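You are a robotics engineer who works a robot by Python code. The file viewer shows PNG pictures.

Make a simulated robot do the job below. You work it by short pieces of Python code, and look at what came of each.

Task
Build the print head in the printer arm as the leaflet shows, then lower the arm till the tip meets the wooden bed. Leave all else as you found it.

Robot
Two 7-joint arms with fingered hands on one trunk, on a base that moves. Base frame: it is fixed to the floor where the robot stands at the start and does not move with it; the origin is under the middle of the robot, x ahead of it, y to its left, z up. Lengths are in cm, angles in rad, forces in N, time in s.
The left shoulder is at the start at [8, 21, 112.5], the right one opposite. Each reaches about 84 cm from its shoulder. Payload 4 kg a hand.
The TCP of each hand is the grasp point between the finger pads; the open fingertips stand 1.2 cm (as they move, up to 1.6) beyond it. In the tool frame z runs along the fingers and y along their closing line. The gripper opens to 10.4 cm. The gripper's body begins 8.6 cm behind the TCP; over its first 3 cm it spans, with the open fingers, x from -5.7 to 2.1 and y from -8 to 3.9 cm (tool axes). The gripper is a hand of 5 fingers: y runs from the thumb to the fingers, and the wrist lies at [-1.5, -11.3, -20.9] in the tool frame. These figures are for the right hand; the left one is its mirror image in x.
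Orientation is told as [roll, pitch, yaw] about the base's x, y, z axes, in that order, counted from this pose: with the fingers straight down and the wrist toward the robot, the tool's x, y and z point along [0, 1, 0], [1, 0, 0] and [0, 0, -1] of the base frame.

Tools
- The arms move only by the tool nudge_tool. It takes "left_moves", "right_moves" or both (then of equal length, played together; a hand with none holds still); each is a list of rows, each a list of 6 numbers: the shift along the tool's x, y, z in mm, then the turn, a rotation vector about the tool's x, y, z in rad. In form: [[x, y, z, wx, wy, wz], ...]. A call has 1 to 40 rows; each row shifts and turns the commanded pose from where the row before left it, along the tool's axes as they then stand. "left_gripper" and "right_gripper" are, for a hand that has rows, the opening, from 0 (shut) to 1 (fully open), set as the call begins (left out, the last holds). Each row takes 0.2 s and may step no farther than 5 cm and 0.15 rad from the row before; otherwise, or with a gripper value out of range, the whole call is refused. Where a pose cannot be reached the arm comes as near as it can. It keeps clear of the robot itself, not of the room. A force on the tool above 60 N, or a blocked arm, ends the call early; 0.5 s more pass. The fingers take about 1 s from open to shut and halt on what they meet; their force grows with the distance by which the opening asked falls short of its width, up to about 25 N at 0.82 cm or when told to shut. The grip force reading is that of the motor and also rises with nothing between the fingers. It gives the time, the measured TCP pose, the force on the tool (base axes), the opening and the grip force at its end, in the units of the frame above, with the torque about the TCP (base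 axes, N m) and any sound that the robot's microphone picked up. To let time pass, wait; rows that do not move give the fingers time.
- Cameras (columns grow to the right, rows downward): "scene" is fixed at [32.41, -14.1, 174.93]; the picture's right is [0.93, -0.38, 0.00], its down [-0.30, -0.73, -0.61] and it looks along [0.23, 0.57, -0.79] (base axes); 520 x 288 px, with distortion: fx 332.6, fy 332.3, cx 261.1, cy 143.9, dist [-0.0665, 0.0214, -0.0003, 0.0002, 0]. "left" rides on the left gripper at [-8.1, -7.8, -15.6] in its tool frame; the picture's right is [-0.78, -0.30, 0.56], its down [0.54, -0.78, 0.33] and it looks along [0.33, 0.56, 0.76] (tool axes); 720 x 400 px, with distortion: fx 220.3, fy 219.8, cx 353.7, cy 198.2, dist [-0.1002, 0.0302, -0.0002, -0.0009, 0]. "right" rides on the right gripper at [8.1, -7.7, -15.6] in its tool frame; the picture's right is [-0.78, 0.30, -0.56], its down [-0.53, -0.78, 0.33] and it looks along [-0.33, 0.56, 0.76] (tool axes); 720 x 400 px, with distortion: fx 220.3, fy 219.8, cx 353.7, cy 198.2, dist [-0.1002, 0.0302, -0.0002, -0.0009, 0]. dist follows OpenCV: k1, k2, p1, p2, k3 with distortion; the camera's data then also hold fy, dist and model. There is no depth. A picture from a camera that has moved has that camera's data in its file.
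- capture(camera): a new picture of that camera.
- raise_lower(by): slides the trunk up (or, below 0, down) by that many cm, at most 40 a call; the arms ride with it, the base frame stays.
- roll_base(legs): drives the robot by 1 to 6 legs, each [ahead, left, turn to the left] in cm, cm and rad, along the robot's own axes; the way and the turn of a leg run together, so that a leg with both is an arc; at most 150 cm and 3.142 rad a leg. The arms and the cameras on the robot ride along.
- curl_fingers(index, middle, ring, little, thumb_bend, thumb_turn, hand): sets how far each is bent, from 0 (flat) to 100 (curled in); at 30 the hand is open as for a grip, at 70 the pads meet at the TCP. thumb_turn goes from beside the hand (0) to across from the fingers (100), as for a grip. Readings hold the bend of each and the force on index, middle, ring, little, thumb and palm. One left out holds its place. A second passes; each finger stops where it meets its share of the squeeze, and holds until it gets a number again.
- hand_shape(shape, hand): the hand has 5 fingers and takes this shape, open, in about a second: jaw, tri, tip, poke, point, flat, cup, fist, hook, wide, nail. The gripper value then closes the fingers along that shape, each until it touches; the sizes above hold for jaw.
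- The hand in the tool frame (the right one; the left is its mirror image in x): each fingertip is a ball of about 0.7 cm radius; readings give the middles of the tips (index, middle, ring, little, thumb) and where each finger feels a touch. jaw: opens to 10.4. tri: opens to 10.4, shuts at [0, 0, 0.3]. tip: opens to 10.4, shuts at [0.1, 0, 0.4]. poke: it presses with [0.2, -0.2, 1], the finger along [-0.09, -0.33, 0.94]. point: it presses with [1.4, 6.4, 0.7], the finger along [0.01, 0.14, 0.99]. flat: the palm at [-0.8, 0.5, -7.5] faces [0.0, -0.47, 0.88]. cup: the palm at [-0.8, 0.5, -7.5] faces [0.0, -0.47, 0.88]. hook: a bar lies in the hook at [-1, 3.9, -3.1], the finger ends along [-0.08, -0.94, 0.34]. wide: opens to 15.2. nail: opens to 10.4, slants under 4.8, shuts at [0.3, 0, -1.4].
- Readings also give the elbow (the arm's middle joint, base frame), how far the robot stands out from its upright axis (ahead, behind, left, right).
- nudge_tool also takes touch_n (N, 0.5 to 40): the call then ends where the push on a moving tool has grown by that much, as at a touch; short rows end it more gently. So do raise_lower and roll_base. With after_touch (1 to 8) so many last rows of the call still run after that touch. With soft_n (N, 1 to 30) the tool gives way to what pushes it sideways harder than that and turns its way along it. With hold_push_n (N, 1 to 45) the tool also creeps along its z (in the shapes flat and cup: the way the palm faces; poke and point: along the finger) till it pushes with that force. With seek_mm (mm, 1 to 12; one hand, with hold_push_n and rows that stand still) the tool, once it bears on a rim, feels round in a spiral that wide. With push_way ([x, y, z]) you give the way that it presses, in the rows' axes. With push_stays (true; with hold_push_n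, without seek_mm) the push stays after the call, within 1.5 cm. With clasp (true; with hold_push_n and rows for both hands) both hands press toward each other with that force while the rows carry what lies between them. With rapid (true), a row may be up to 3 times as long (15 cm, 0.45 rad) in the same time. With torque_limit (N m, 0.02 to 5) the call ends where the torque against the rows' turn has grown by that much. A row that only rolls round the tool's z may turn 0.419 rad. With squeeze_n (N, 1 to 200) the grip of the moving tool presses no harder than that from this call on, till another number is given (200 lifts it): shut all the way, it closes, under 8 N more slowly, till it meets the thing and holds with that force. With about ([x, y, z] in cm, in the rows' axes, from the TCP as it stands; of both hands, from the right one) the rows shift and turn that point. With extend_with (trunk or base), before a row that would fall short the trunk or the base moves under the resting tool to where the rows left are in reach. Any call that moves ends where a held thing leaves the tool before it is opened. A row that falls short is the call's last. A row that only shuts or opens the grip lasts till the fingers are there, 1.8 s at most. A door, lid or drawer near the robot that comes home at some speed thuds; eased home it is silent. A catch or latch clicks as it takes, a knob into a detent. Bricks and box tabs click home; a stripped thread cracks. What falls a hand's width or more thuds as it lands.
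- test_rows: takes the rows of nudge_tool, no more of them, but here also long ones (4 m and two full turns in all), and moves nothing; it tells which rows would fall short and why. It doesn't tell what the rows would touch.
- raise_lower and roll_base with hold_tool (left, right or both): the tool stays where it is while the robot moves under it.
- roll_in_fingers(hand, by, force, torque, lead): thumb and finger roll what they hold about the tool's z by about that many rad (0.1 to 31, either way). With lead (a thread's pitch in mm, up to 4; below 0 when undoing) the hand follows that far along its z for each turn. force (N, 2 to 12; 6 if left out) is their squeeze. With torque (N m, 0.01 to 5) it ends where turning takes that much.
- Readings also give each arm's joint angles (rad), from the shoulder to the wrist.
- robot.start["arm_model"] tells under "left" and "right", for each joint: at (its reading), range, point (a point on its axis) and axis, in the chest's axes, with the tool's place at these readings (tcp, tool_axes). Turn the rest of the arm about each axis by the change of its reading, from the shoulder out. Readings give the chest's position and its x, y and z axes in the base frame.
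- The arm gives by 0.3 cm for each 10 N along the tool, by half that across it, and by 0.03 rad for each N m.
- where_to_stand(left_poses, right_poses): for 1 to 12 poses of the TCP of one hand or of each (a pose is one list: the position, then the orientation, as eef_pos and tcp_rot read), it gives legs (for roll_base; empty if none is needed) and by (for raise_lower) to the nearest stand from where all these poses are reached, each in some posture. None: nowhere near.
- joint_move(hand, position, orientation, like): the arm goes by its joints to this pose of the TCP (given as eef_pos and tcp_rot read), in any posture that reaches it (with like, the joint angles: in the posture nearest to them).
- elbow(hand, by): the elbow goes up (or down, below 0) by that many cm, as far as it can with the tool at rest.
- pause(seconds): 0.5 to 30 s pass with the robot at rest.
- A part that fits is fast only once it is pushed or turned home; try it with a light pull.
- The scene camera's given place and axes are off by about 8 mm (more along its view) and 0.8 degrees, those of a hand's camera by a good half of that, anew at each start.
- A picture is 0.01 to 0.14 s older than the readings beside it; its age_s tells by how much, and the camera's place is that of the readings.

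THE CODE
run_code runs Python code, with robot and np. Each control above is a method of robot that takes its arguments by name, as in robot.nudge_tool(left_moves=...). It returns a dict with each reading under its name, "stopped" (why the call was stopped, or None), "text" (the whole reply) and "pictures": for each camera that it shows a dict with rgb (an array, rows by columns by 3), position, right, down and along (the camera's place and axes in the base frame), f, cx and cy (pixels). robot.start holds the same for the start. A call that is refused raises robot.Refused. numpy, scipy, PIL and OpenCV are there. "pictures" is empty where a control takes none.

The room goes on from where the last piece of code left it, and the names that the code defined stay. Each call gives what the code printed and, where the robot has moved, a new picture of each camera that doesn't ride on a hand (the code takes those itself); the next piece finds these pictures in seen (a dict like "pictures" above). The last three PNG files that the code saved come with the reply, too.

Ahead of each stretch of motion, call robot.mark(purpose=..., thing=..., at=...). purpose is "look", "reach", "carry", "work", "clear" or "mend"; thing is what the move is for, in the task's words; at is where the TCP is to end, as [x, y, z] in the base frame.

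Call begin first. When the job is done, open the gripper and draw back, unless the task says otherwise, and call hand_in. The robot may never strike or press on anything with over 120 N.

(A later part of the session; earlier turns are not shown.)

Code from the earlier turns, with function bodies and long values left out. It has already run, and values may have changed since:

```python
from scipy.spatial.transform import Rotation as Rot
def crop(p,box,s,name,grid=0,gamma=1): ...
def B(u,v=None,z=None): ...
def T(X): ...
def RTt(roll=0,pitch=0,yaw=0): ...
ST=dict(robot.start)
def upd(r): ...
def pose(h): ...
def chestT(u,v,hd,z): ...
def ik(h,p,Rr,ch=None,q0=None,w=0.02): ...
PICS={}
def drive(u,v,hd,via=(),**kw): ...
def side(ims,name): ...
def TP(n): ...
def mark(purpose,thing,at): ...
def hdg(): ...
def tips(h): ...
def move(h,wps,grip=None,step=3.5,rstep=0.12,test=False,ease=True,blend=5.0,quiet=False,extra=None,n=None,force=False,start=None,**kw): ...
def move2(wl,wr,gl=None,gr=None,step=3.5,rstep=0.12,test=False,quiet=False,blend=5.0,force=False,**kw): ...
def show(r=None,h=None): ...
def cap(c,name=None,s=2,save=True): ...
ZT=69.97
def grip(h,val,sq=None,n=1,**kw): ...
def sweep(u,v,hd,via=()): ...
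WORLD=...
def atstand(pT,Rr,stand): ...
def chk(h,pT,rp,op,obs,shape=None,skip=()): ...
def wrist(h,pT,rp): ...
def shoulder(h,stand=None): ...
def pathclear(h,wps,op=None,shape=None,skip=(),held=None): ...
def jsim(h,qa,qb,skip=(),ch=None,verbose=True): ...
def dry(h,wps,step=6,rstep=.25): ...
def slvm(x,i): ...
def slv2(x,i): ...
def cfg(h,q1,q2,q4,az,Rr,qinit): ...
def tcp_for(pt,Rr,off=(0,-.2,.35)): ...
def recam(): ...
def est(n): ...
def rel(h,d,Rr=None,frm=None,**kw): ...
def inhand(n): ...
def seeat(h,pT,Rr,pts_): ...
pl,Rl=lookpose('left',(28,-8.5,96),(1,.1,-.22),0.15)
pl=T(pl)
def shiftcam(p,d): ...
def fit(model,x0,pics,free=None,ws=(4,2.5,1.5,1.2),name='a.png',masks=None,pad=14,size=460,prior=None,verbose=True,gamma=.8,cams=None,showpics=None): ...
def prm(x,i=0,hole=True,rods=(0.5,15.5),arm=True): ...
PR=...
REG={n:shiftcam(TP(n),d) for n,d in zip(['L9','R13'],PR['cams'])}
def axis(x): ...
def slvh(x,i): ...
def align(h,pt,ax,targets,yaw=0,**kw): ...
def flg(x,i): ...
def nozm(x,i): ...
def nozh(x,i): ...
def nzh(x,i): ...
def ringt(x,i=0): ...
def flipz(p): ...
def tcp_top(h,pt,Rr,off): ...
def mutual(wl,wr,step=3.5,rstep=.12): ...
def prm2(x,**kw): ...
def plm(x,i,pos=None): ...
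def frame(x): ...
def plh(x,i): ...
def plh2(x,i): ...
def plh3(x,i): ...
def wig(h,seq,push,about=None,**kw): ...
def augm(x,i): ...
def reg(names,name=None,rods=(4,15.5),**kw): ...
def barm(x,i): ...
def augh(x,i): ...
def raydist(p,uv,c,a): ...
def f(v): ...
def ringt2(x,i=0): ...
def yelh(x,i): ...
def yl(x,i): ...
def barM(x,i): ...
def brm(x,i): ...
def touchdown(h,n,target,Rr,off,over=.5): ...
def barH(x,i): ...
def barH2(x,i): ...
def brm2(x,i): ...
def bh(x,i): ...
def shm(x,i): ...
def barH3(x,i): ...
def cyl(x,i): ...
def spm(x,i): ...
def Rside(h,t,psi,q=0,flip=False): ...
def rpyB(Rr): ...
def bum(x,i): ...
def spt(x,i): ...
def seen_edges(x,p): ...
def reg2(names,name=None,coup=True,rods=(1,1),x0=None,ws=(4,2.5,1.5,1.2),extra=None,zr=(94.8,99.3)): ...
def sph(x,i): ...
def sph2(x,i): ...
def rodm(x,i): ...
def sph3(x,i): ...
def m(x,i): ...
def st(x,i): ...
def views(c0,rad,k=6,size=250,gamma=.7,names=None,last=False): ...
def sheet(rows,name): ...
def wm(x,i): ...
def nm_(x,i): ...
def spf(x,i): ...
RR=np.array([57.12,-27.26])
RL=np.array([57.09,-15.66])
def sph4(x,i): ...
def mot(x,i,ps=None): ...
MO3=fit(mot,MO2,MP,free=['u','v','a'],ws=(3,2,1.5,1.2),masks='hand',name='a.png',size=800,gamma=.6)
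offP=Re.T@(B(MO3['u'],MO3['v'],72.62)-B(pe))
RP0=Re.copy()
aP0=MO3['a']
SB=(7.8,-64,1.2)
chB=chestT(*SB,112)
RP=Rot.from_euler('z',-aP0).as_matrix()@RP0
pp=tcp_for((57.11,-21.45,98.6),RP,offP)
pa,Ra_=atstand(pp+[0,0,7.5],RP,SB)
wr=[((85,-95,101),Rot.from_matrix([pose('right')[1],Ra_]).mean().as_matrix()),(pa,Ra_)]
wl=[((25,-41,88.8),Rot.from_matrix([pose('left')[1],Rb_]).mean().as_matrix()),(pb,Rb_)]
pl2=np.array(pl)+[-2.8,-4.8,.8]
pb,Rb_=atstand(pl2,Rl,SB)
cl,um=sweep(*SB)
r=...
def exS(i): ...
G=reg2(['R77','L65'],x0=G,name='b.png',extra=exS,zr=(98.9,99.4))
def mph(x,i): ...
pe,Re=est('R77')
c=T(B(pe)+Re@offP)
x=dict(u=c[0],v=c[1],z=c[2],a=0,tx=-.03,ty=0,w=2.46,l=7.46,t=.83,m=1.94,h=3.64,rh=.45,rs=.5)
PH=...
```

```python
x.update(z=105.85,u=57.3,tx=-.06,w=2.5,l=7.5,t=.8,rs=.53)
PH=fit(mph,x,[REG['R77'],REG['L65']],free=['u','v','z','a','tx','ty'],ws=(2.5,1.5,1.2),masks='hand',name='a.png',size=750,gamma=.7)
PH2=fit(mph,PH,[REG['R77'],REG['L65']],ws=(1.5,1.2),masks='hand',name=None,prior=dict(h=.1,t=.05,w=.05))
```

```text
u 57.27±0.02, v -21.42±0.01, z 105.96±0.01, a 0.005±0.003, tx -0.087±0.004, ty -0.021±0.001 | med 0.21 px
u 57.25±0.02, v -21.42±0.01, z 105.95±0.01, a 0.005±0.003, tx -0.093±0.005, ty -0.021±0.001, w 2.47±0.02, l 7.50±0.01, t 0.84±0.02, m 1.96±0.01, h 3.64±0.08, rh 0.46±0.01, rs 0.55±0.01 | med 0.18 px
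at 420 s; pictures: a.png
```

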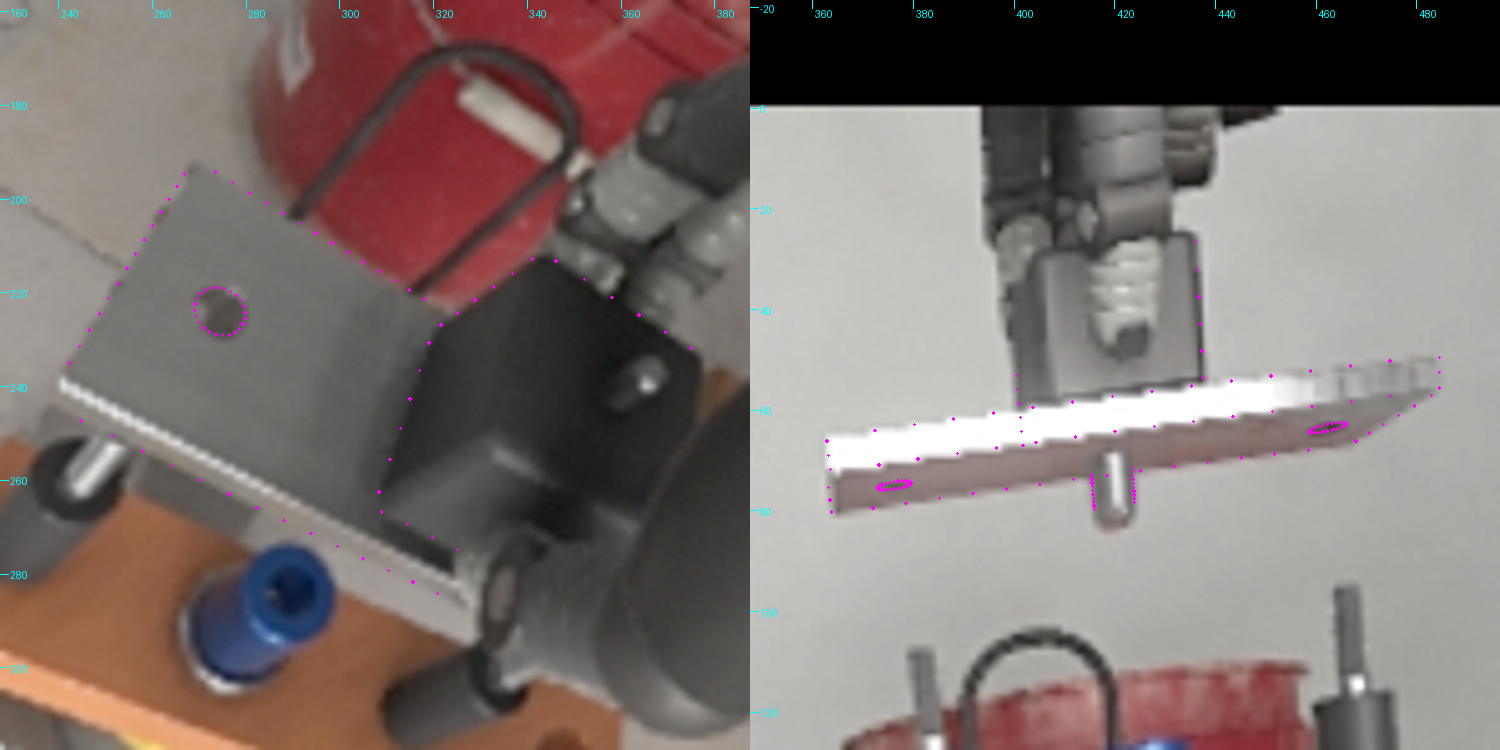

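```python
r=align('right',[57.26,-21.42,105.95],[-.09,-.021,1],[[57.11,-21.45,102.6]],yaw=-.003,step=1.0)
cap('left','L66',save=False);cap('right','R78',save=False)
G=reg2(['R78','L66'],x0=G,name='b.png',extra=exS,zr=(98.9,99.4))
x=dict(PH2);x.update(u=57.11,v=-21.45,z=102.6,tx=0,ty=0,a=0)
PH3=fit(mph,x,[REG['R78'],REG['L66']],free=['u','v','z','a','tx','ty'],ws=(2.5,1.5,1.2),masks='hand',name='a.png',size=750,gamma=.7)
```

```text
right [ 57.28 -21.39 106.11] rpy [-0.028, -0.196, -0.012] F [ 1.3  0.  -3.9] open 3.51 ff [7.2, 6.4, 0.1, 0.0, 13.5, 0.0] q [-0.61, 1.45, 0.91, 1.31, -1.73, -1.47, 0.53] elb [ 21. -36. 107.]
 t 421.7 base [  7.16 -64.66] 1.204 chest z 112.16
   right_touch : [[0.91, 1.9, 0.33], [-0.94, 2.03, 0.24], None, None, [0.02, -2.31, 0.38]]
   stops so far : 1
u 57.07±0.02, v -21.43±0.02, z 91.79±0.03, a 0.011±0.002, tx 0.041±0.008, ty -0.005±0.002, cu 57.10±0.02, cv -21.38±0.02, cz 98.20±0.02 | med 0.23 px
  cam offsets [[0.04, 0.01, -0.07, 1.01, -0.32, 1.01], [0.03, 0.11, 0.1, 2.94, -1.48, 2.41]]
u 57.14±0.01, v -21.47±0.01, z 102.58±0.01, a -0.000±0.003, tx 0.007±0.004, ty -0.000±0.002 | med 0.20 px
at 422 s; pictures: scene, b.png, a.png
```

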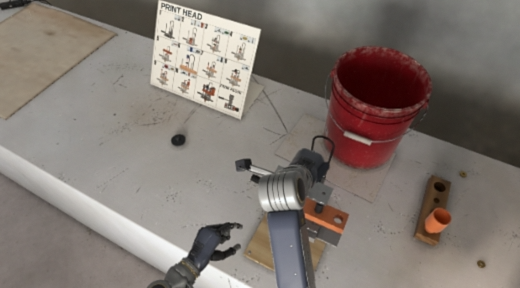

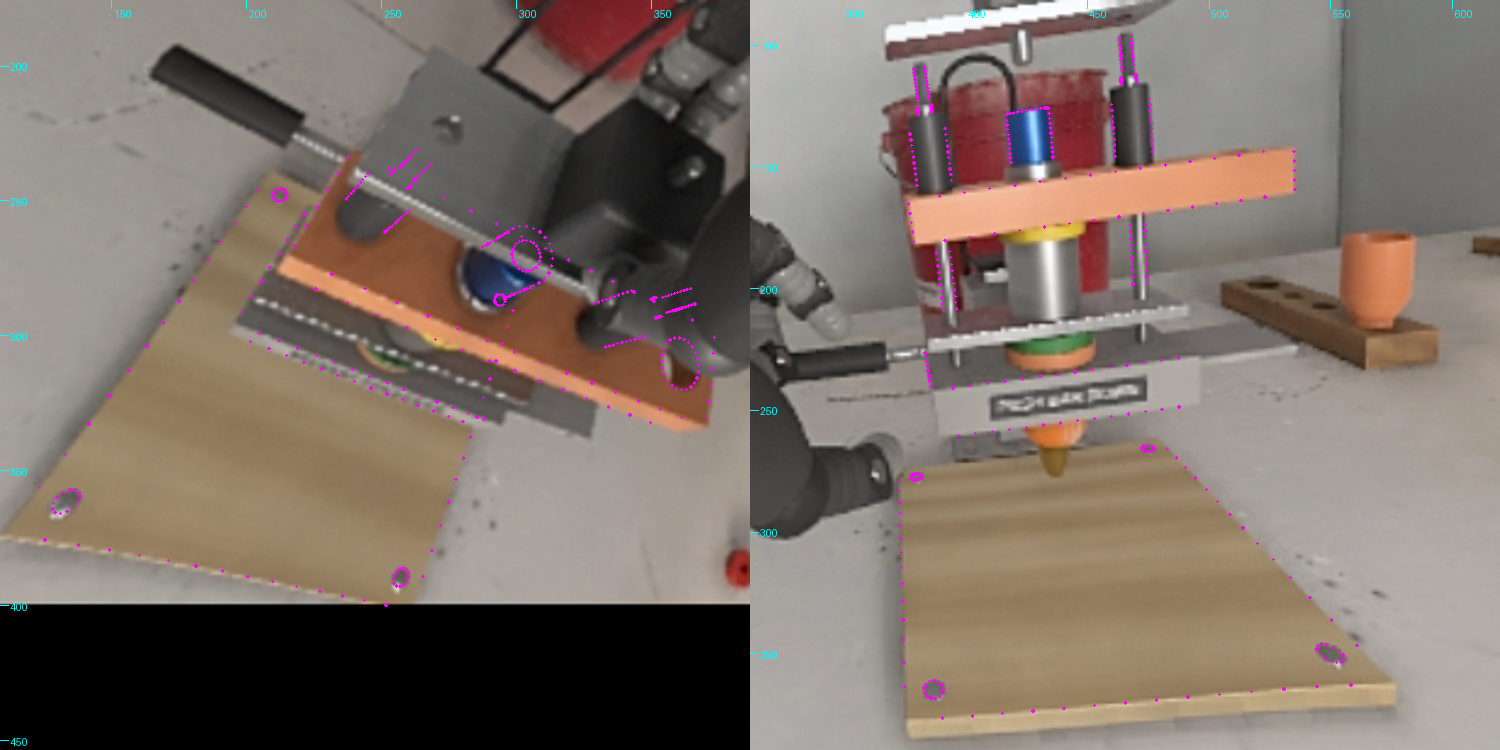

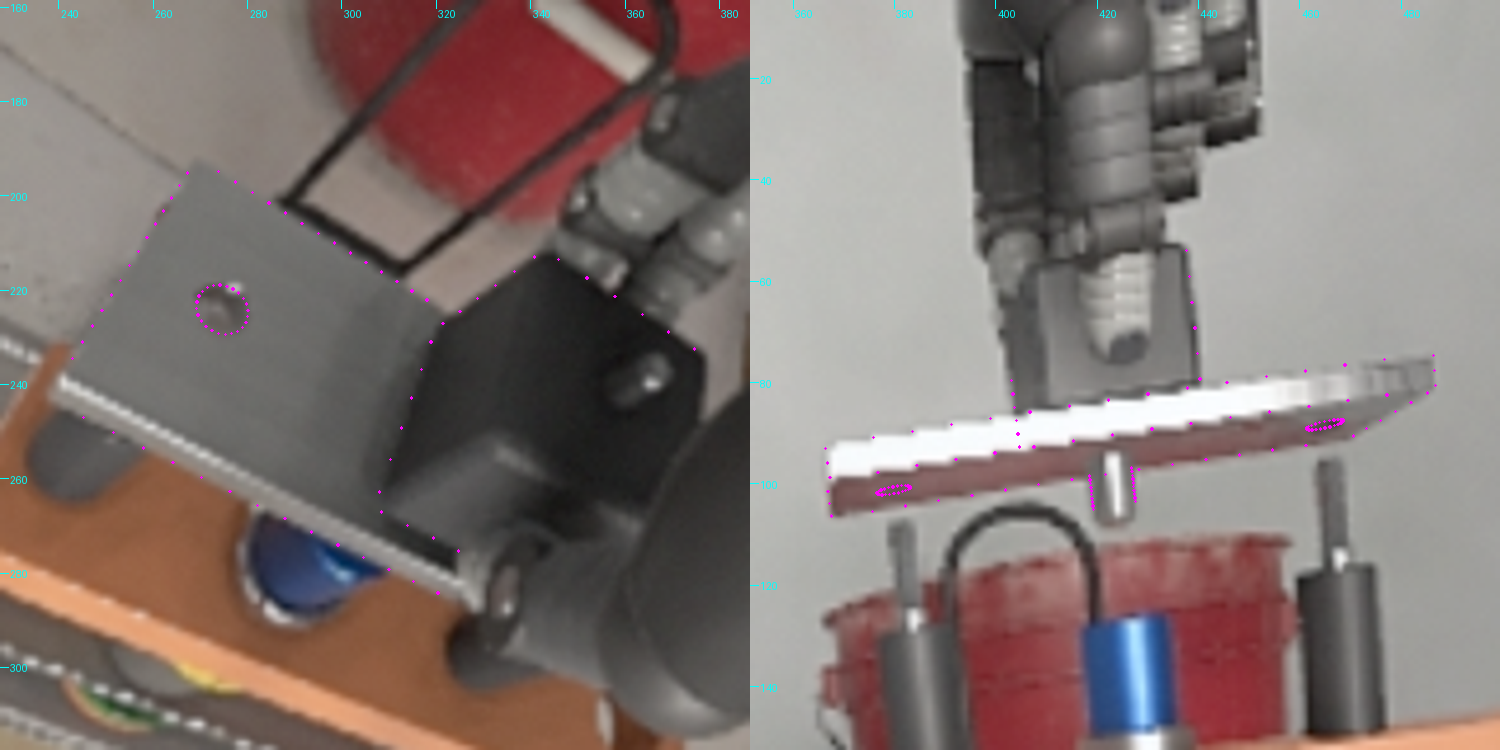

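```python
r=rel('right',[[-.03,.015,-.4],[-.03,.015,-4.2]],step=.45,touch_n=3.5,ease=False)
cap('left','L67',save=False);cap('right','R79',save=False)
side([crop(PICS['L67'],(350,50,510,180),5,'/tmp/x.jpg',gamma=.7,grid=20),crop(PICS['R79'],(230,180,390,310),4.5,'/tmp/x.jpg',gamma=.6,grid=20)],'a.png')
```

```text
STOPPED: stopped in row 10 (right hand): the force on the tool changed by as much as was asked; the commanded pose now lies on the row's line, as far along as the tool got
right [ 57.27 -21.48 102.37] rpy [-0.028, -0.196, -0.012] F [ 0.1  0.2 -2.1] open 3.51 ff [7.5, 6.6, 0.1, 0.0, 14.1, 0.1] q [-0.64, 1.37, 0.95, 1.35, -1.7, -1.42, 0.56] elb [ 21. -37. 105.]
 t 424.4 base [  7.16 -64.66] 1.204 chest z 111.99
   right_touch : [[0.89, 1.95, 0.3], [-0.93, 1.88, 0.35], None, None, [-0.03, -2.3, 0.42]]
   stops so far : 1
   stopped in row 10 (right hand) : the force on the tool changed by as much as was asked; the commanded pose now lies on the row's line, as far along as the tool got
at 424 s; pictures: scene, a.png
```

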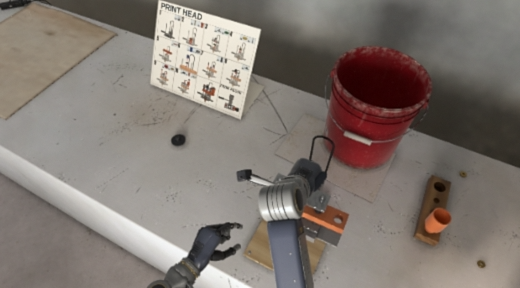

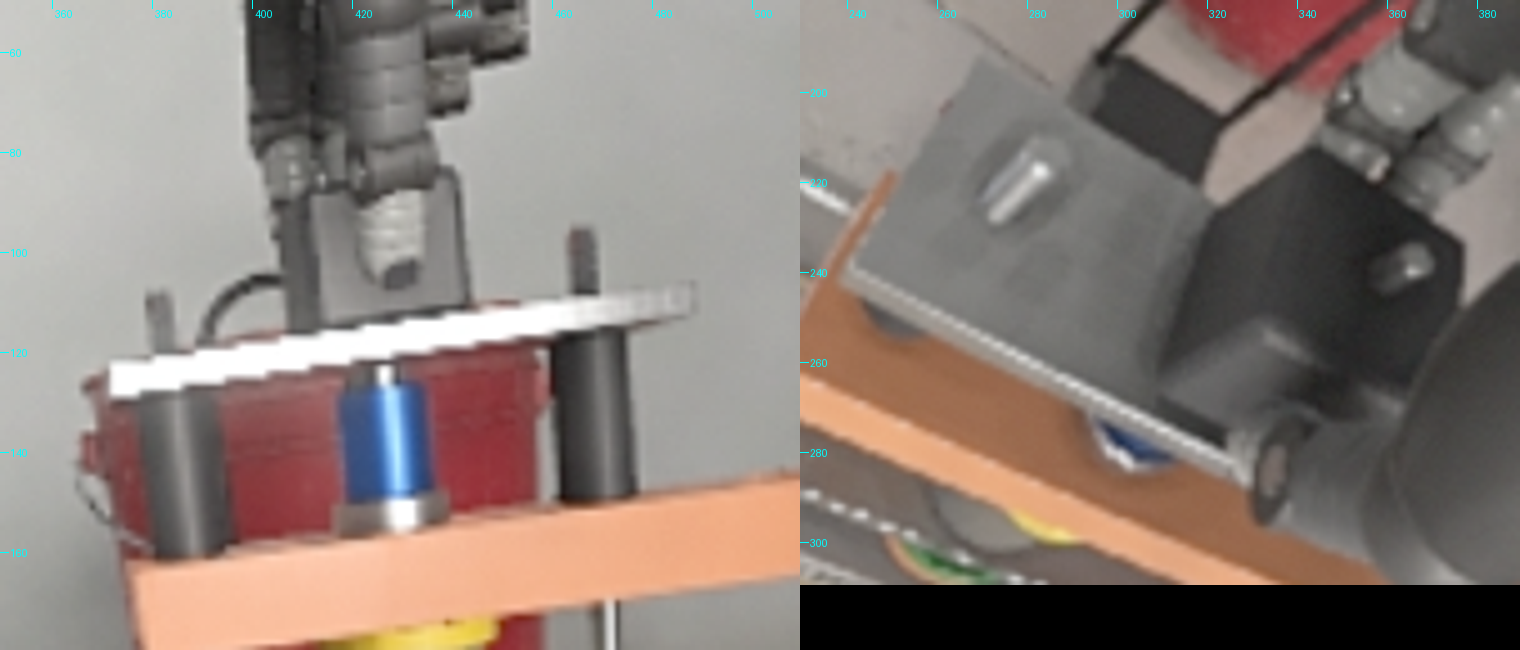

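```python
WORLD.pop('motor');WORLD['mplate']=('b',(102.3,-112.5,70),(109,-102.5,72.7))
WORLD['mp']=('b',(54.6,-28.95,98.8),(59.6,-13.95,99.65));WORLD['mot']=('b',(55.15,-23.4,99.6),(59.07,-19.5,103.3));WORLD['msh']=('c',(57.11,-21.45),.3,103,104.6)
Rw=RTt(0,0,0);pR,RRn=pose('right');pR=T(pR)
wps=[(pR+[0,0,6.5],RRn),((64,-50,106),Rw),((75.6,-79.4,86),Rw),((75.6,-79.4,75),Rw)]
c=pathclear('right',wps,op=5.8,shape='tri',skip=('mot','mp'));print(dry('right',wps))
if c>.5:
    mark('clear','motor plate',pR+[0,0,6.5])
    r=rel('right',[[0,0,.05]],grip=.55,n=3,quiet=True);print(ST['right_opening'])
    mark('reach','near brass washer',(75.6,-79.4,69.4))
    r=move('right',wps,step=4)
    r=upd(robot.hand_shape(shape='nail',hand='right'))
    cap('right','R80',save=False);cap('left','L68',save=False)
    crop(PICS['L68'],(350,70,560,290),4,'b.png',gamma=.8)
    def wm2(x,i):
        c1=(x['u'],x['v'],ZT+x['h']);return [('circ',c1,x['r'],'full'),('circ',c1,x['ri'],'full')]
    W2=fit(wm2,dict(u=75.6,v=-79.4,h=.3,r=1.17,ri=.42),['R80'],free=['u','v','r','ri'],ws=(5,3,1.5,1.2),name='a.png',size=600,pad=15)
```

```text
clearance (cm, at share of path): {'msh': (2.3, 0.01)}
(15, 'every row is in reach')
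5.79
right [ 75.35 -79.37  75.25] rpy [-0.005, -0.002, -0.003] F [0.3 1.2 0.2] open 5.79 ff [0.1, 0.1, 0.0, 0.0, 0.0, 0.1] q [0.87, 1.33, 1.9, 1.52, -0.64, -1.13, -1.54] elb [ 57. -53. 106.]
 t 431.8 base [  7.16 -64.66] 1.204 chest z 112.02
   stops so far : 1
u 75.59±0.01, v -79.36±0.01, r 1.22±0.01, ri 0.31±0.01 | med 0.21 px
at 433 s; pictures: scene, b.png, a.png
```

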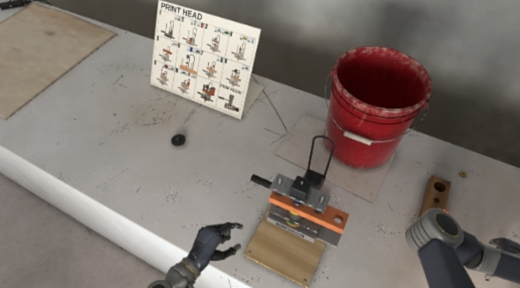

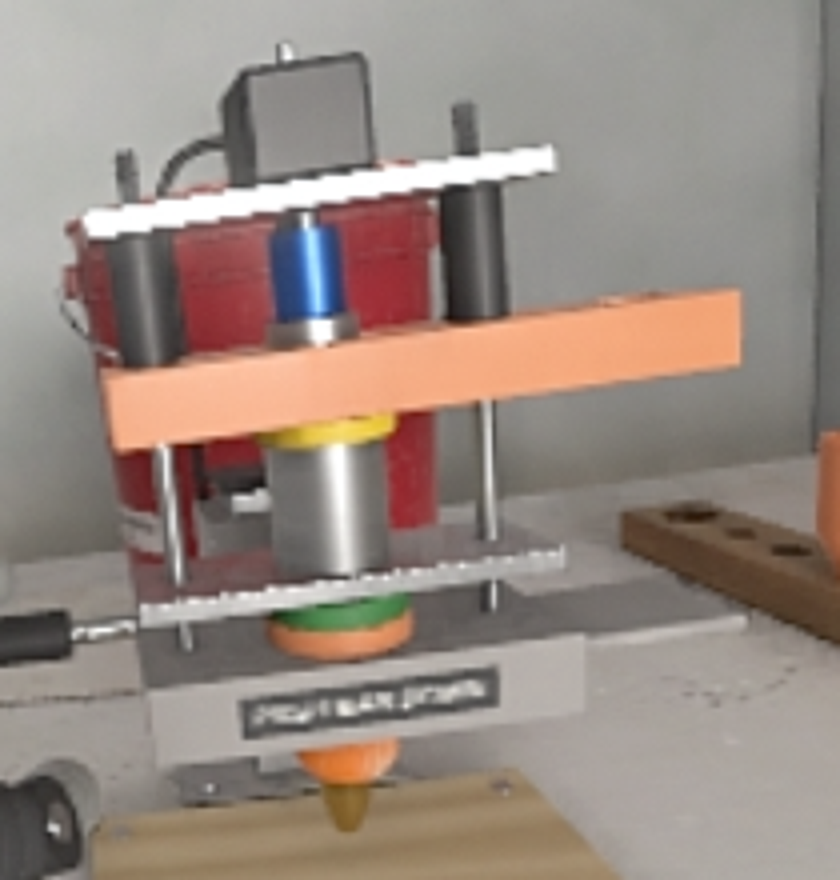

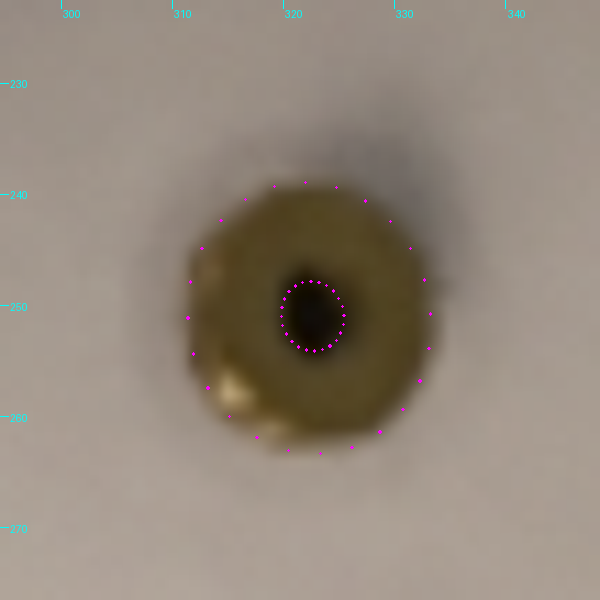

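```python
offNr=np.array([.2,-.08,-1.42]);pe,Re=est('R80')
d=tcp_for((W2['u'],W2['v'],72.0),Re,offNr)-pe;print(d)
r=rel('right',d,grip=.33,step=1.2)
cap('right','R81',save=False)
W2b=fit(wm,dict(u=W2['u'],v=W2['v'],h=.3,r=1.15,ri=.42),['R81'],free=['u','v','r','h'],ws=(3,1.5,1.2),name='a.png',size=700,pad=25,prior=dict(h=.1),gamma=.7)
pe,Re=est('R81');ft=np.array(ST['right_fingertips']);print(ft[[0,4]],'washer in tool',Re.T@(B(W2b['u'],W2b['v'],70.1)-B(pe)))
```

```text
[ 0.29 -0.13 -4.63]
right [ 75.73 -79.65  70.45] rpy [-0.004, -0.002, -0.003] F [ 0.6 -0.7 -0.6] open 3.33 ff [0.0, 0.0, 0.0, 0.0, 0.1, 0.0] q [0.91, 1.24, 1.95, 1.41, -0.56, -1.05, -1.57] elb [ 57. -54. 103.]
 t 434.4 base [  7.16 -64.66] 1.204 chest z 111.91
   stops so far : 1
u 75.58±0.02, v -79.34±0.02, r 1.16±0.02, h 0.44±0.05 | med 0.23 px
[[ 0.22  2.03 -1.52]
 [ 0.11 -2.36 -1.55]] washer in tool [ 0.3  -0.11  0.42]
at 434 s; pictures: scene, a.png
```

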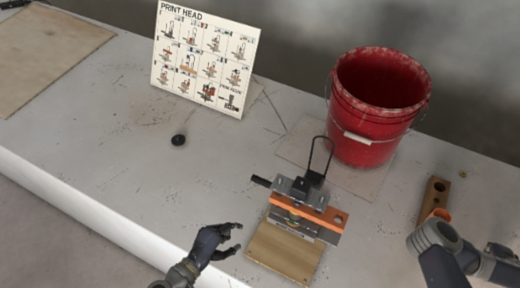

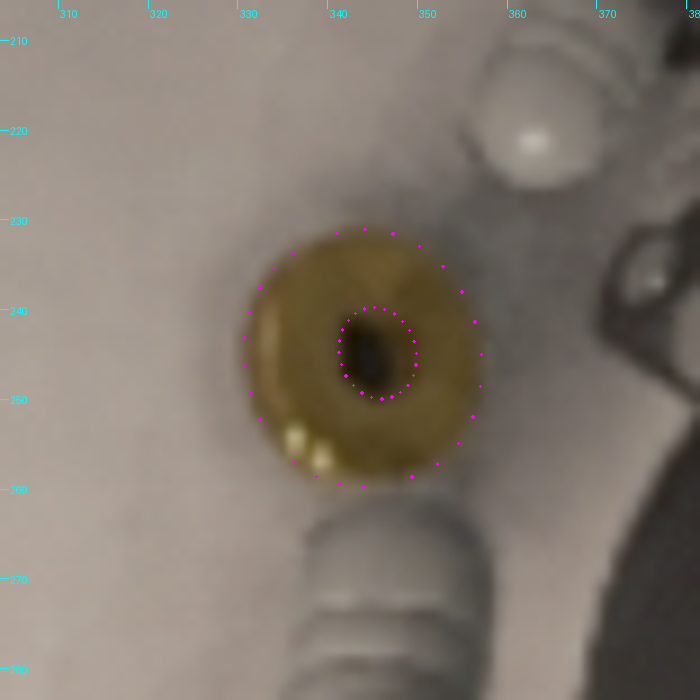

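```python
r=rel('right',[[0,.07,-.5],[0,.07,-1.6]],step=.25,ease=False,touch_n=2.5);print(tips('right')[[0,4]])
if r['stopped']:
    r=grip('right',0,sq=5,hold_push_n=3)
    cap('right','R82',save=False)
    if 1.5<ST['right_opening']<2.6:
        mark('carry','near brass washer',(57.1,-15.9,100.4))
        r=rel('right',[0,0,2.4],step=.8,ease=False)
    cap('right','R83',save=False)
    side([crop(PICS[n],(315,195,395,275),9,'/tmp/x.jpg',gamma=.7,grid=20) for n in('R82','R83')],'a.png')
```

```text
STOPPED: stopped in row 7 (right hand): the force on the tool changed by as much as was asked; the commanded pose now lies on the row's line, as far along as the tool got
right [ 75.69 -79.6   69.36] rpy [-0.005, -0.002, -0.003] F [ 0.2  0.7 -0.1] open 3.43 ff [0.6, 0.0, 0.0, 0.0, 0.0, 0.0] q [0.91, 1.21, 1.95, 1.39, -0.53, -1.03, -1.58] elb [ 57. -54. 102.]
 t 436.4 base [  7.16 -64.66] 1.204 chest z 111.91
   right_touch : [[0.47, 1.93, -0.67], None, None, None, None]
   stops so far : 1
   stopped in row 7 (right hand) : the force on the tool changed by as much as was asked; the commanded pose now lies on the row's line, as far along as the tool got
[[ 78.08 -79.44  70.75]
 [ 73.14 -79.35  70.85]]
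right [ 75.71 -79.62  69.4 ] rpy [-0.006, -0.003, -0.005] F [-0.2 -1.   4.3] open 1.66 ff [6.7, 0.0, 0.1, 0.0, 7.3, 0.0] q [0.91, 1.21, 1.95, 1.39, -0.53, -1.03, -1.57] elb [ 57. -54. 102.]
 t 438.1 base [  7.16 -64.66] 1.204 chest z 111.91
   right_touch : [[0.13, 0.99, -0.8], None, None, None, [0.13, -1.16, -0.93]]
   stops so far : 1
   tips [[0.28, 1.4, -1.26], [-0.91, -0.4, -5.37], [-2.47, -0.76, -6.09], [-3.53, -0.81, -6.69], [0.32, -1.78, -1.58]]
right [ 75.64 -79.52  71.56] rpy [-0.004, -0.002, -0.004] F [-0.1  0.8  0.3] open 1.62 ff [4.8, 0.1, 0.0, 0.1, 5.0, 0.0] q [0.89, 1.25, 1.92, 1.44, -0.57, -1.08, -1.55] elb [ 57. -54. 103.]
 t 439.3 base [  7.16 -64.66] 1.204 chest z 111.93
   right_touch : [[-0.01, 0.95, -0.82], None, None, None, [0.03, -1.25, -0.91]]
   stops so far : 1
at 439 s; pictures: scene, a.png
```

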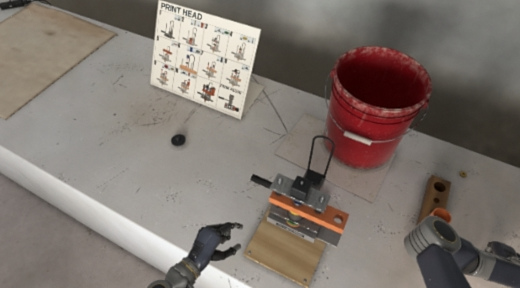

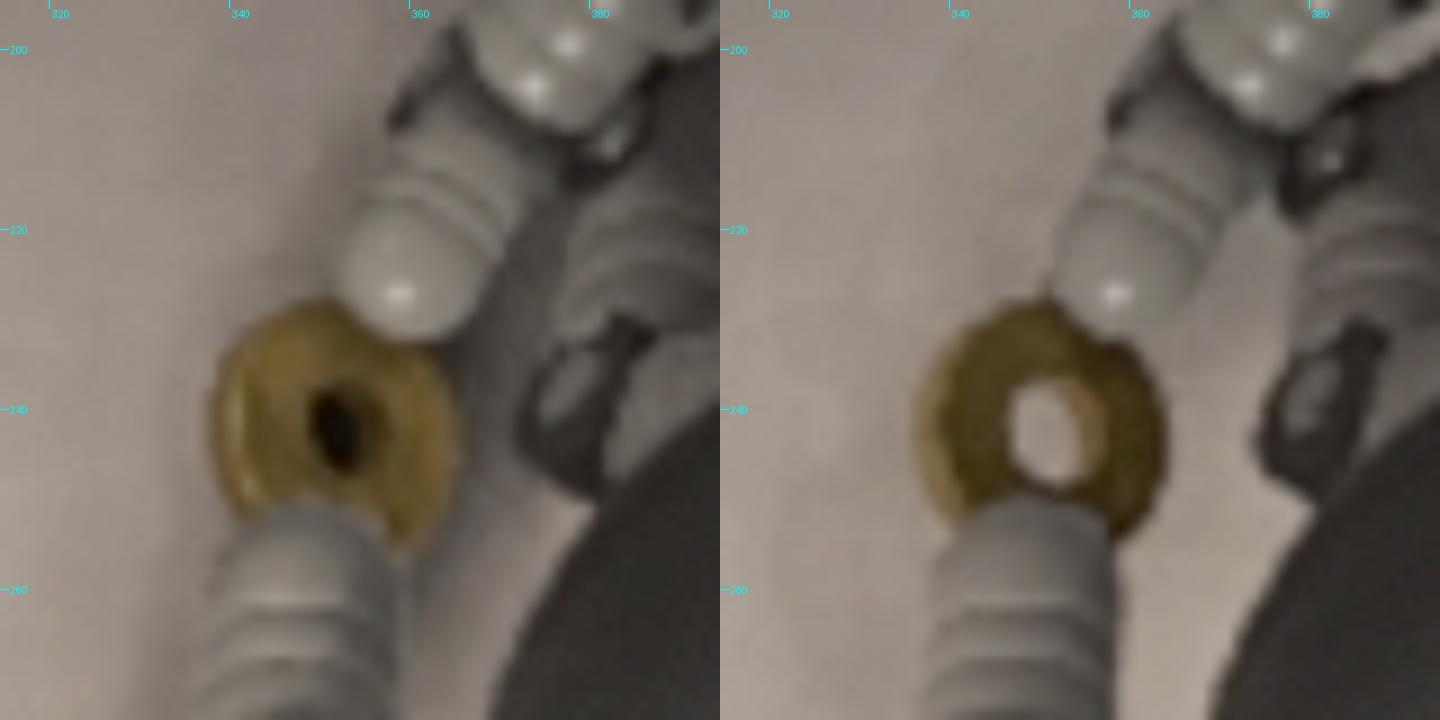

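```python
offW=np.array([.17,-.13,-.58]);Rw2=RTt(0,0,.35)
tg=tcp_for((57.09,-15.66,102.7),Rw2,offW);pR=T(pose('right')[0])
wps=[(pR+[0,0,10],Rw),((63,-50,104),RTt(0,0,.15)),((57.5,-28,107),Rw2),(tg+[0,0,4.5],Rw2),(tg,Rw2)]
c=pathclear('right',wps,op=1.8,shape='nail',skip=('table',));print(dry('right',wps))
print(chk('right',tg-[0,0,1.7],Rw2,3,WORLD,'nail'))
r=move('right',wps,step=3.2,blend=3)
cap('left','L69',save=False);cap('right','R84',save=False)
side([crop(PICS['L69'],(340,50,480,190),5,'/tmp/x.jpg',gamma=.7,grid=20),crop(PICS['R84'],(280,180,420,320),5,'/tmp/x.jpg',gamma=.7,grid=20)],'a.png')
```

```text
clearance (cm, at share of path): {'mot': (1.7, 1.0), 'msh': (1.5, 0.9), 'rodL': (0.4, 1.0), 'mp': (1.4, 1.0)}
(15, 'every row is in reach')
{'rodL': 1.0, 'spL': 1.2, 'mp': -0.3, 'mot': 0.3, 'msh': 1.3}
right [ 57.01 -15.81 102.34] rpy [0.001, 0.002, 0.354] F [ 0.4 -0.1  0. ] open 1.57 ff [4.6, 0.1, 0.0, 0.0, 4.6, 0.0] q [-0.54, 1.56, 1.11, 1.19, -1.52, -1.36, 0.22] elb [ 23. -35. 111.]
 t 446.2 base [  7.16 -64.66] 1.204 chest z 112.2
   right_touch : [[0.04, 1.04, -0.84], None, None, None, [-0.07, -1.18, -0.67]]
   stops so far : 1
at 446 s; pictures: scene, a.png
```

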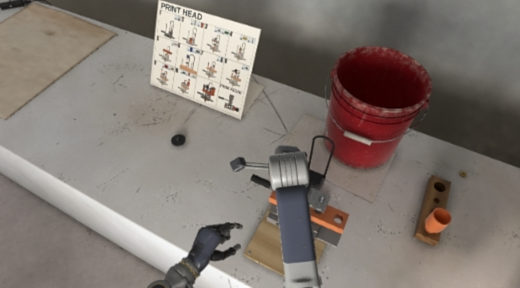

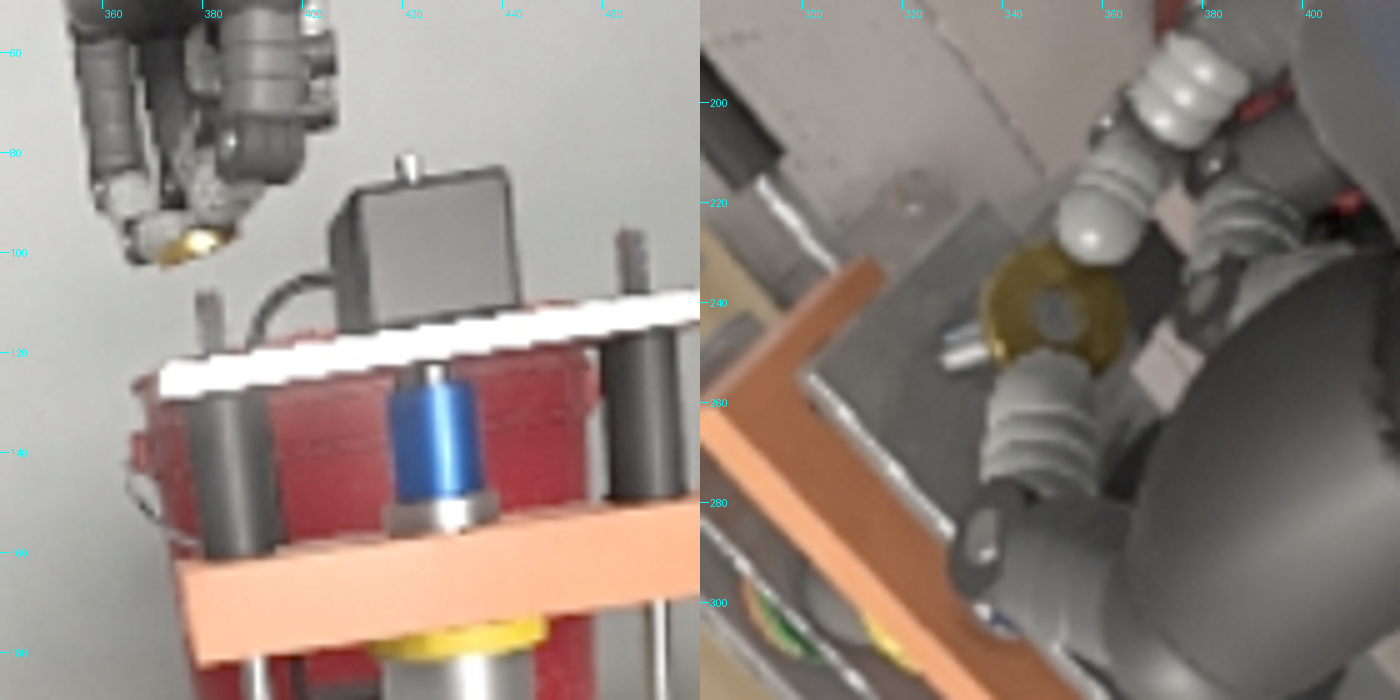

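```python
def topm(x,p,rods=(1,1),zt=(99.8,101.7)):
    o=p['position'];hi=o[2]>103
    f,e,z=frame(dict(a=x['pa'],tx=x['ptx'],ty=x['pty']));c=np.array([x['pu'],x['pv'],x['pz']]);A=lambda a,b,k:c+a*2.47*f+b*7.5*e+k*.83*z;M=lambda a,b,k:c+a*1.96*f+b*1.96*e+(.83+k*3.64)*z
    pr=prm(PR,hole=False,rods=None)+seen_edges(x,p)[:2]
    pr+=[('line',A(-1,-1,0),A(-1,1,0)),('line',A(-1,-1,1),A(-1,1,1))]
    if hi: pr+=[('line',A(1,-1,1),A(1,1,1)),('line',A(-1,1,1),A(1,1,1),8),('line',A(-1,-1,1),A(1,-1,1),8),('line',M(1,1,1),M(1,-1,1),6)]
    else: pr+=[('line',A(-1,1,0),A(-1,1,1),3),('line',A(-1,-1,0),A(-1,-1,1),3),('line',M(-1,1,1),M(-1,-1,1),6),('line',M(-1,-1,0),M(-1,-1,1),6),('line',M(1,1,0),M(1,1,1),6)]+seen_edges(x,p)[2:]
    for k,cc in zip(rods,(RL,RR)):
        if k: pr+=[('side',np.r_[cc,zt[0]],np.r_[cc,zt[1]],.33)]
        if not hi: pr+=[('side',np.r_[cc,86.8],np.r_[cc,91.3],.395),('side',np.r_[cc,94.6],np.r_[cc,98.3],1.0)]
    return pr
G3=dict(u=57.09,v=-21.43,z=91.82,a=.006,tx=.02,ty=-.005,pu=57.11,pv=-21.45,pz=98.8,pa=0,ptx=0,pty=0)
def reg3(names,name=None,rods=(1,1),ws=(3,2,1.5,1.2),x0=None):
    ps=[TP(n) for n in names]
    x=fit(lambda x,i:topm(x,ps[i],rods),x0 or G3,ps,ws=ws,masks='hand',cams=(.1,.003),prior=dict(u=.04,v=.04,z=.1,a=.005,tx=.02,ty=.02,pu=.04,pv=.04,pz=.1,pa=.005,ptx=.02,pty=.02),name=name,size=750)
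    for n,d in zip(names,x['cams']): REG[n]=shiftcam(TP(n),d)
    return x
G4=reg3(['R84','L69'],name='b.png')
def wh(x,i):
    z=axis(x);c=np.array([x['u'],x['v'],x['z']]);c1=c+z*x['h']
    if i==0: return [('circ',c1,1.16,'far',z),('circ',c,1.16,'near',z),('circ',c1,x['ri'],'full',z)]
    return [('circ',c,1.16,'far',z)]
pe,Re=est('R84');c=T(B(pe)+Re@offW);print(c)
WH=fit(wh,dict(u=c[0],v=c[1],z=c[2],tx=0,ty=0,h=.32,ri=.44),[REG['R84'],REG['L69']],ws=(2.5,1.5,1.2),prior=dict(tx=.1,ty=.1,h=.03,ri=.03),name='a.png',size=700,pad=14,gamma=.7)
```

```text
u 57.08±0.02, v -21.41±0.02, z 91.83±0.03, a 0.010±0.002, tx 0.032±0.008, ty -0.005±0.002, pu 57.09±0.02, pv -21.49±0.02, pz 98.86±0.03, pa -0.00±0.00, ptx -0.01±0.01, pty -0.00±0.00 | med 0.21 px
  cam offsets [[0.04, 0.06, -0.03, -0.02, 0.98, 0.41], [0.08, 0.04, 0.01, 0.72, -0.91, 1.48]]
[ 56.88 -15.78 102.97]
u 57.05±0.03, v -15.68±0.02, z 102.86±0.03, tx -0.003±0.038, ty 0.189±0.027, h 0.30±0.02, ri 0.46±0.01 | med 0.24 px
at 446 s; pictures: b.png, a.png
```

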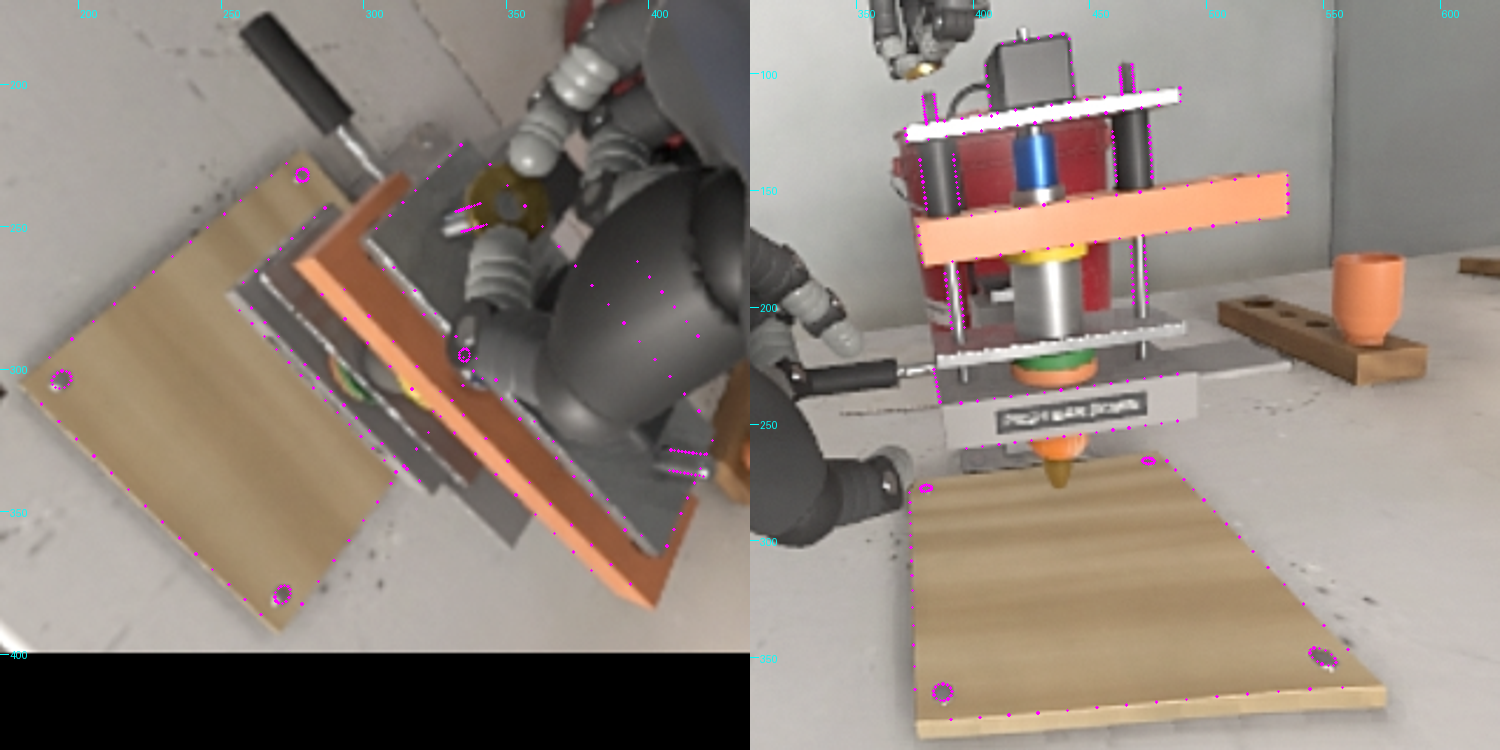

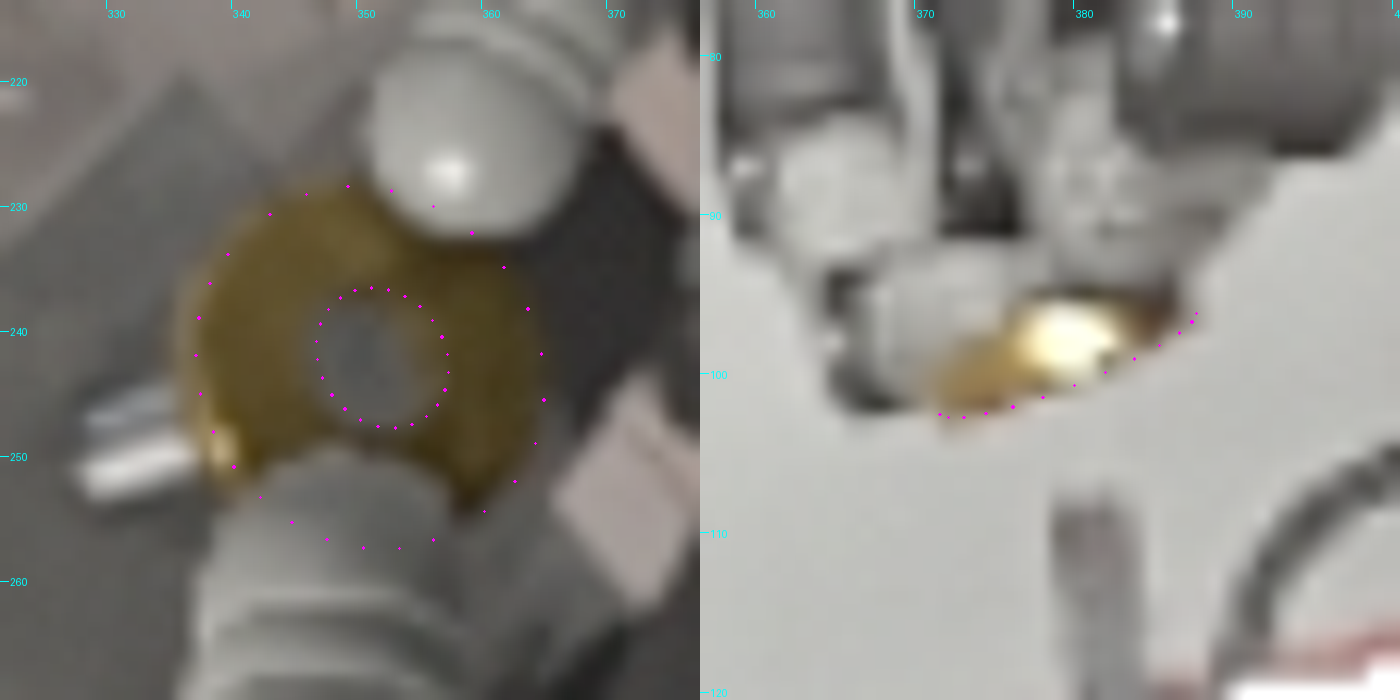

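```python
r=align('right',[57.02,-15.58,102.95],[0,.07,1],[[57.09,-15.66,102.4],[57.09,-15.66,101.1]],step=.2,touch_n=1.8,ease=False,blend=.2)
cap('left','L70',save=False);cap('right','R85',save=False)
side([crop(PICS['L70'],(350,70,430,150),9,'/tmp/x.jpg',gamma=.7,grid=20),crop(PICS['R85'],(315,200,395,280),9,'/tmp/x.jpg',gamma=.7,grid=20)],'a.png')
```

```text
right [ 57.36 -15.95 100.5 ] rpy [0.069, -0.024, 0.354] F [0.8 1.1 0.1] open 1.56 ff [5.5, 0.0, 0.0, 0.1, 5.2, 0.0] q [-0.58, 1.53, 1.17, 1.29, -1.47, -1.27, 0.2] elb [ 22. -35. 110.]
 t 448.6 base [  7.16 -64.66] 1.204 chest z 111.95
   right_touch : [[-0.07, 1.04, -0.78], None, None, None, [0.02, -1.27, -0.71]]
   stops so far : 1
at 449 s; pictures: scene, a.png
```

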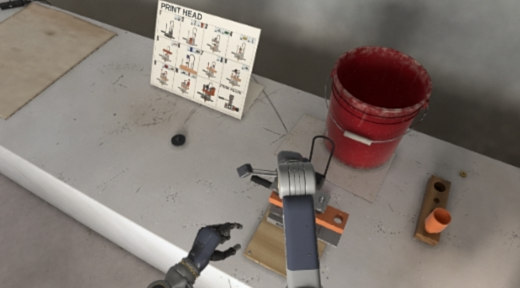

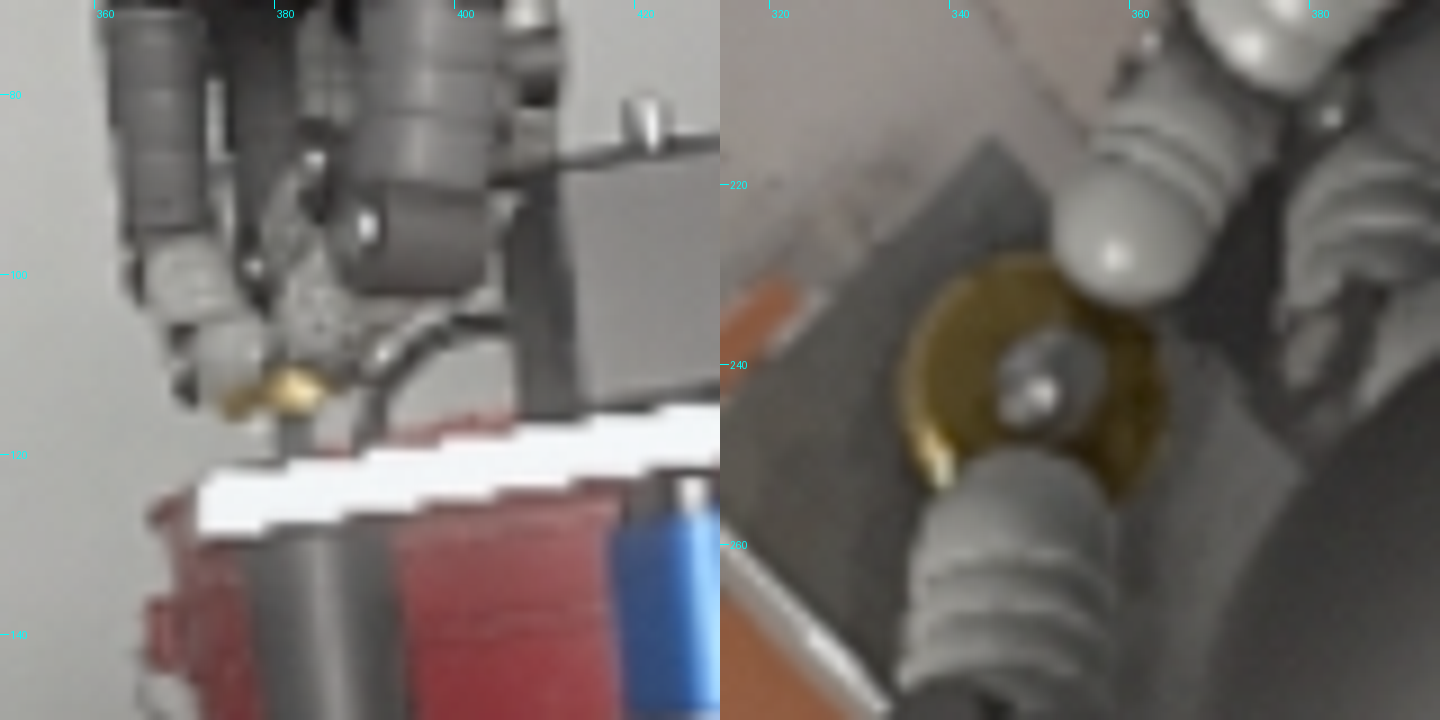

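```python
mark('clear','near brass washer',(57.3,-16,106))
r=rel('right',[[0,0,.03]],grip=.29,n=3,quiet=True);print(ST['right_opening'])
Rd=RTt(0,-.14,0);offD=np.array([1.4,6.3,0.0])
pd=tcp_for((108.5,-69.3,90.5),Rd,offD);print(pd)
pR,RRn=pose('right');pR=T(pR)
wps=[(pR+[0,0,6.5],RRn),((60,-42,108),RTt(0,0,.15)),((84,-66,99),Rd),(pd,Rd)]
c=pathclear('right',wps,op=3,shape='nail',skip=('mp','rodL'));print(dry('right',wps))
if c>0:
    mark('reach','far brass washer',tcp_for((108.5,-69.3,70.8),Rd,offD))
    r=move('right',wps,step=4,blend=3)
    r=upd(robot.hand_shape(shape='point',hand='right'));print(ST['right_fingertips'])
    cap('left','L71',save=False);crop(PICS['L71'],(350,70,500,170),6,'a.png',gamma=.8)
    r=upd(robot.raise_lower(by=-14,hold_tool='left'));show(r)
    cap('right','R86')
```

```text
2.98
[102.26 -70.7   89.62]
clearance (cm, at share of path): {'spL': (2.1, 0.01), 'mot': (0.8, 0.01), 'msh': (1.2, 0.01)}
(15, 'every row is in reach')
right [101.86 -70.79  89.8 ] rpy [-0.004, -0.136, -0.004] F [0.8 0.1 0.5] open 2.98 ff [0.0, 0.0, 0.0, 0.1, 0.1, 0.1] q [1.15, 1.51, 1.5, 0.39, -1.16, -0.8, -0.47] elb [ 60. -61. 110.]
 t 456.3 base [  7.16 -64.66] 1.204 chest z 112.09
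   stops so far : 1
[[1.47, 6.37, -0.12], [-1.11, -0.81, -5.28], [-2.54, -0.98, -6.07], [-3.84, -1.14, -6.34], [1.88, 3.26, -2.79]]
left [ 42.58 -10.92  89.51] rpy [-0.694, -0.741, 0.342] F [ 0.7 -0.5 -0.4] open 3.93 ff [0.1, 0.0, 0.1, 0.0, 0.2, 0.0] q [0.04, 1.19, -0.71, 0.74, 2.05, -1.0, -0.81] elb [ -2. -23.  85.]
right [101.81 -70.84  75.82] rpy [-0.004, -0.136, -0.004] F [0.5 0.5 0.2] open 0.02 ff [0.0, 0.0, 0.0, 0.1, 0.0, 0.1] q [1.15, 1.52, 1.54, 0.39, -1.2, -0.8, -0.47] elb [ 60. -60.  96.]
 t 460.6 base [  7.16 -64.66] 1.204 chest z 97.9
   stops so far : 1
at 461 s; pictures: scene, a.png, R86.png
```

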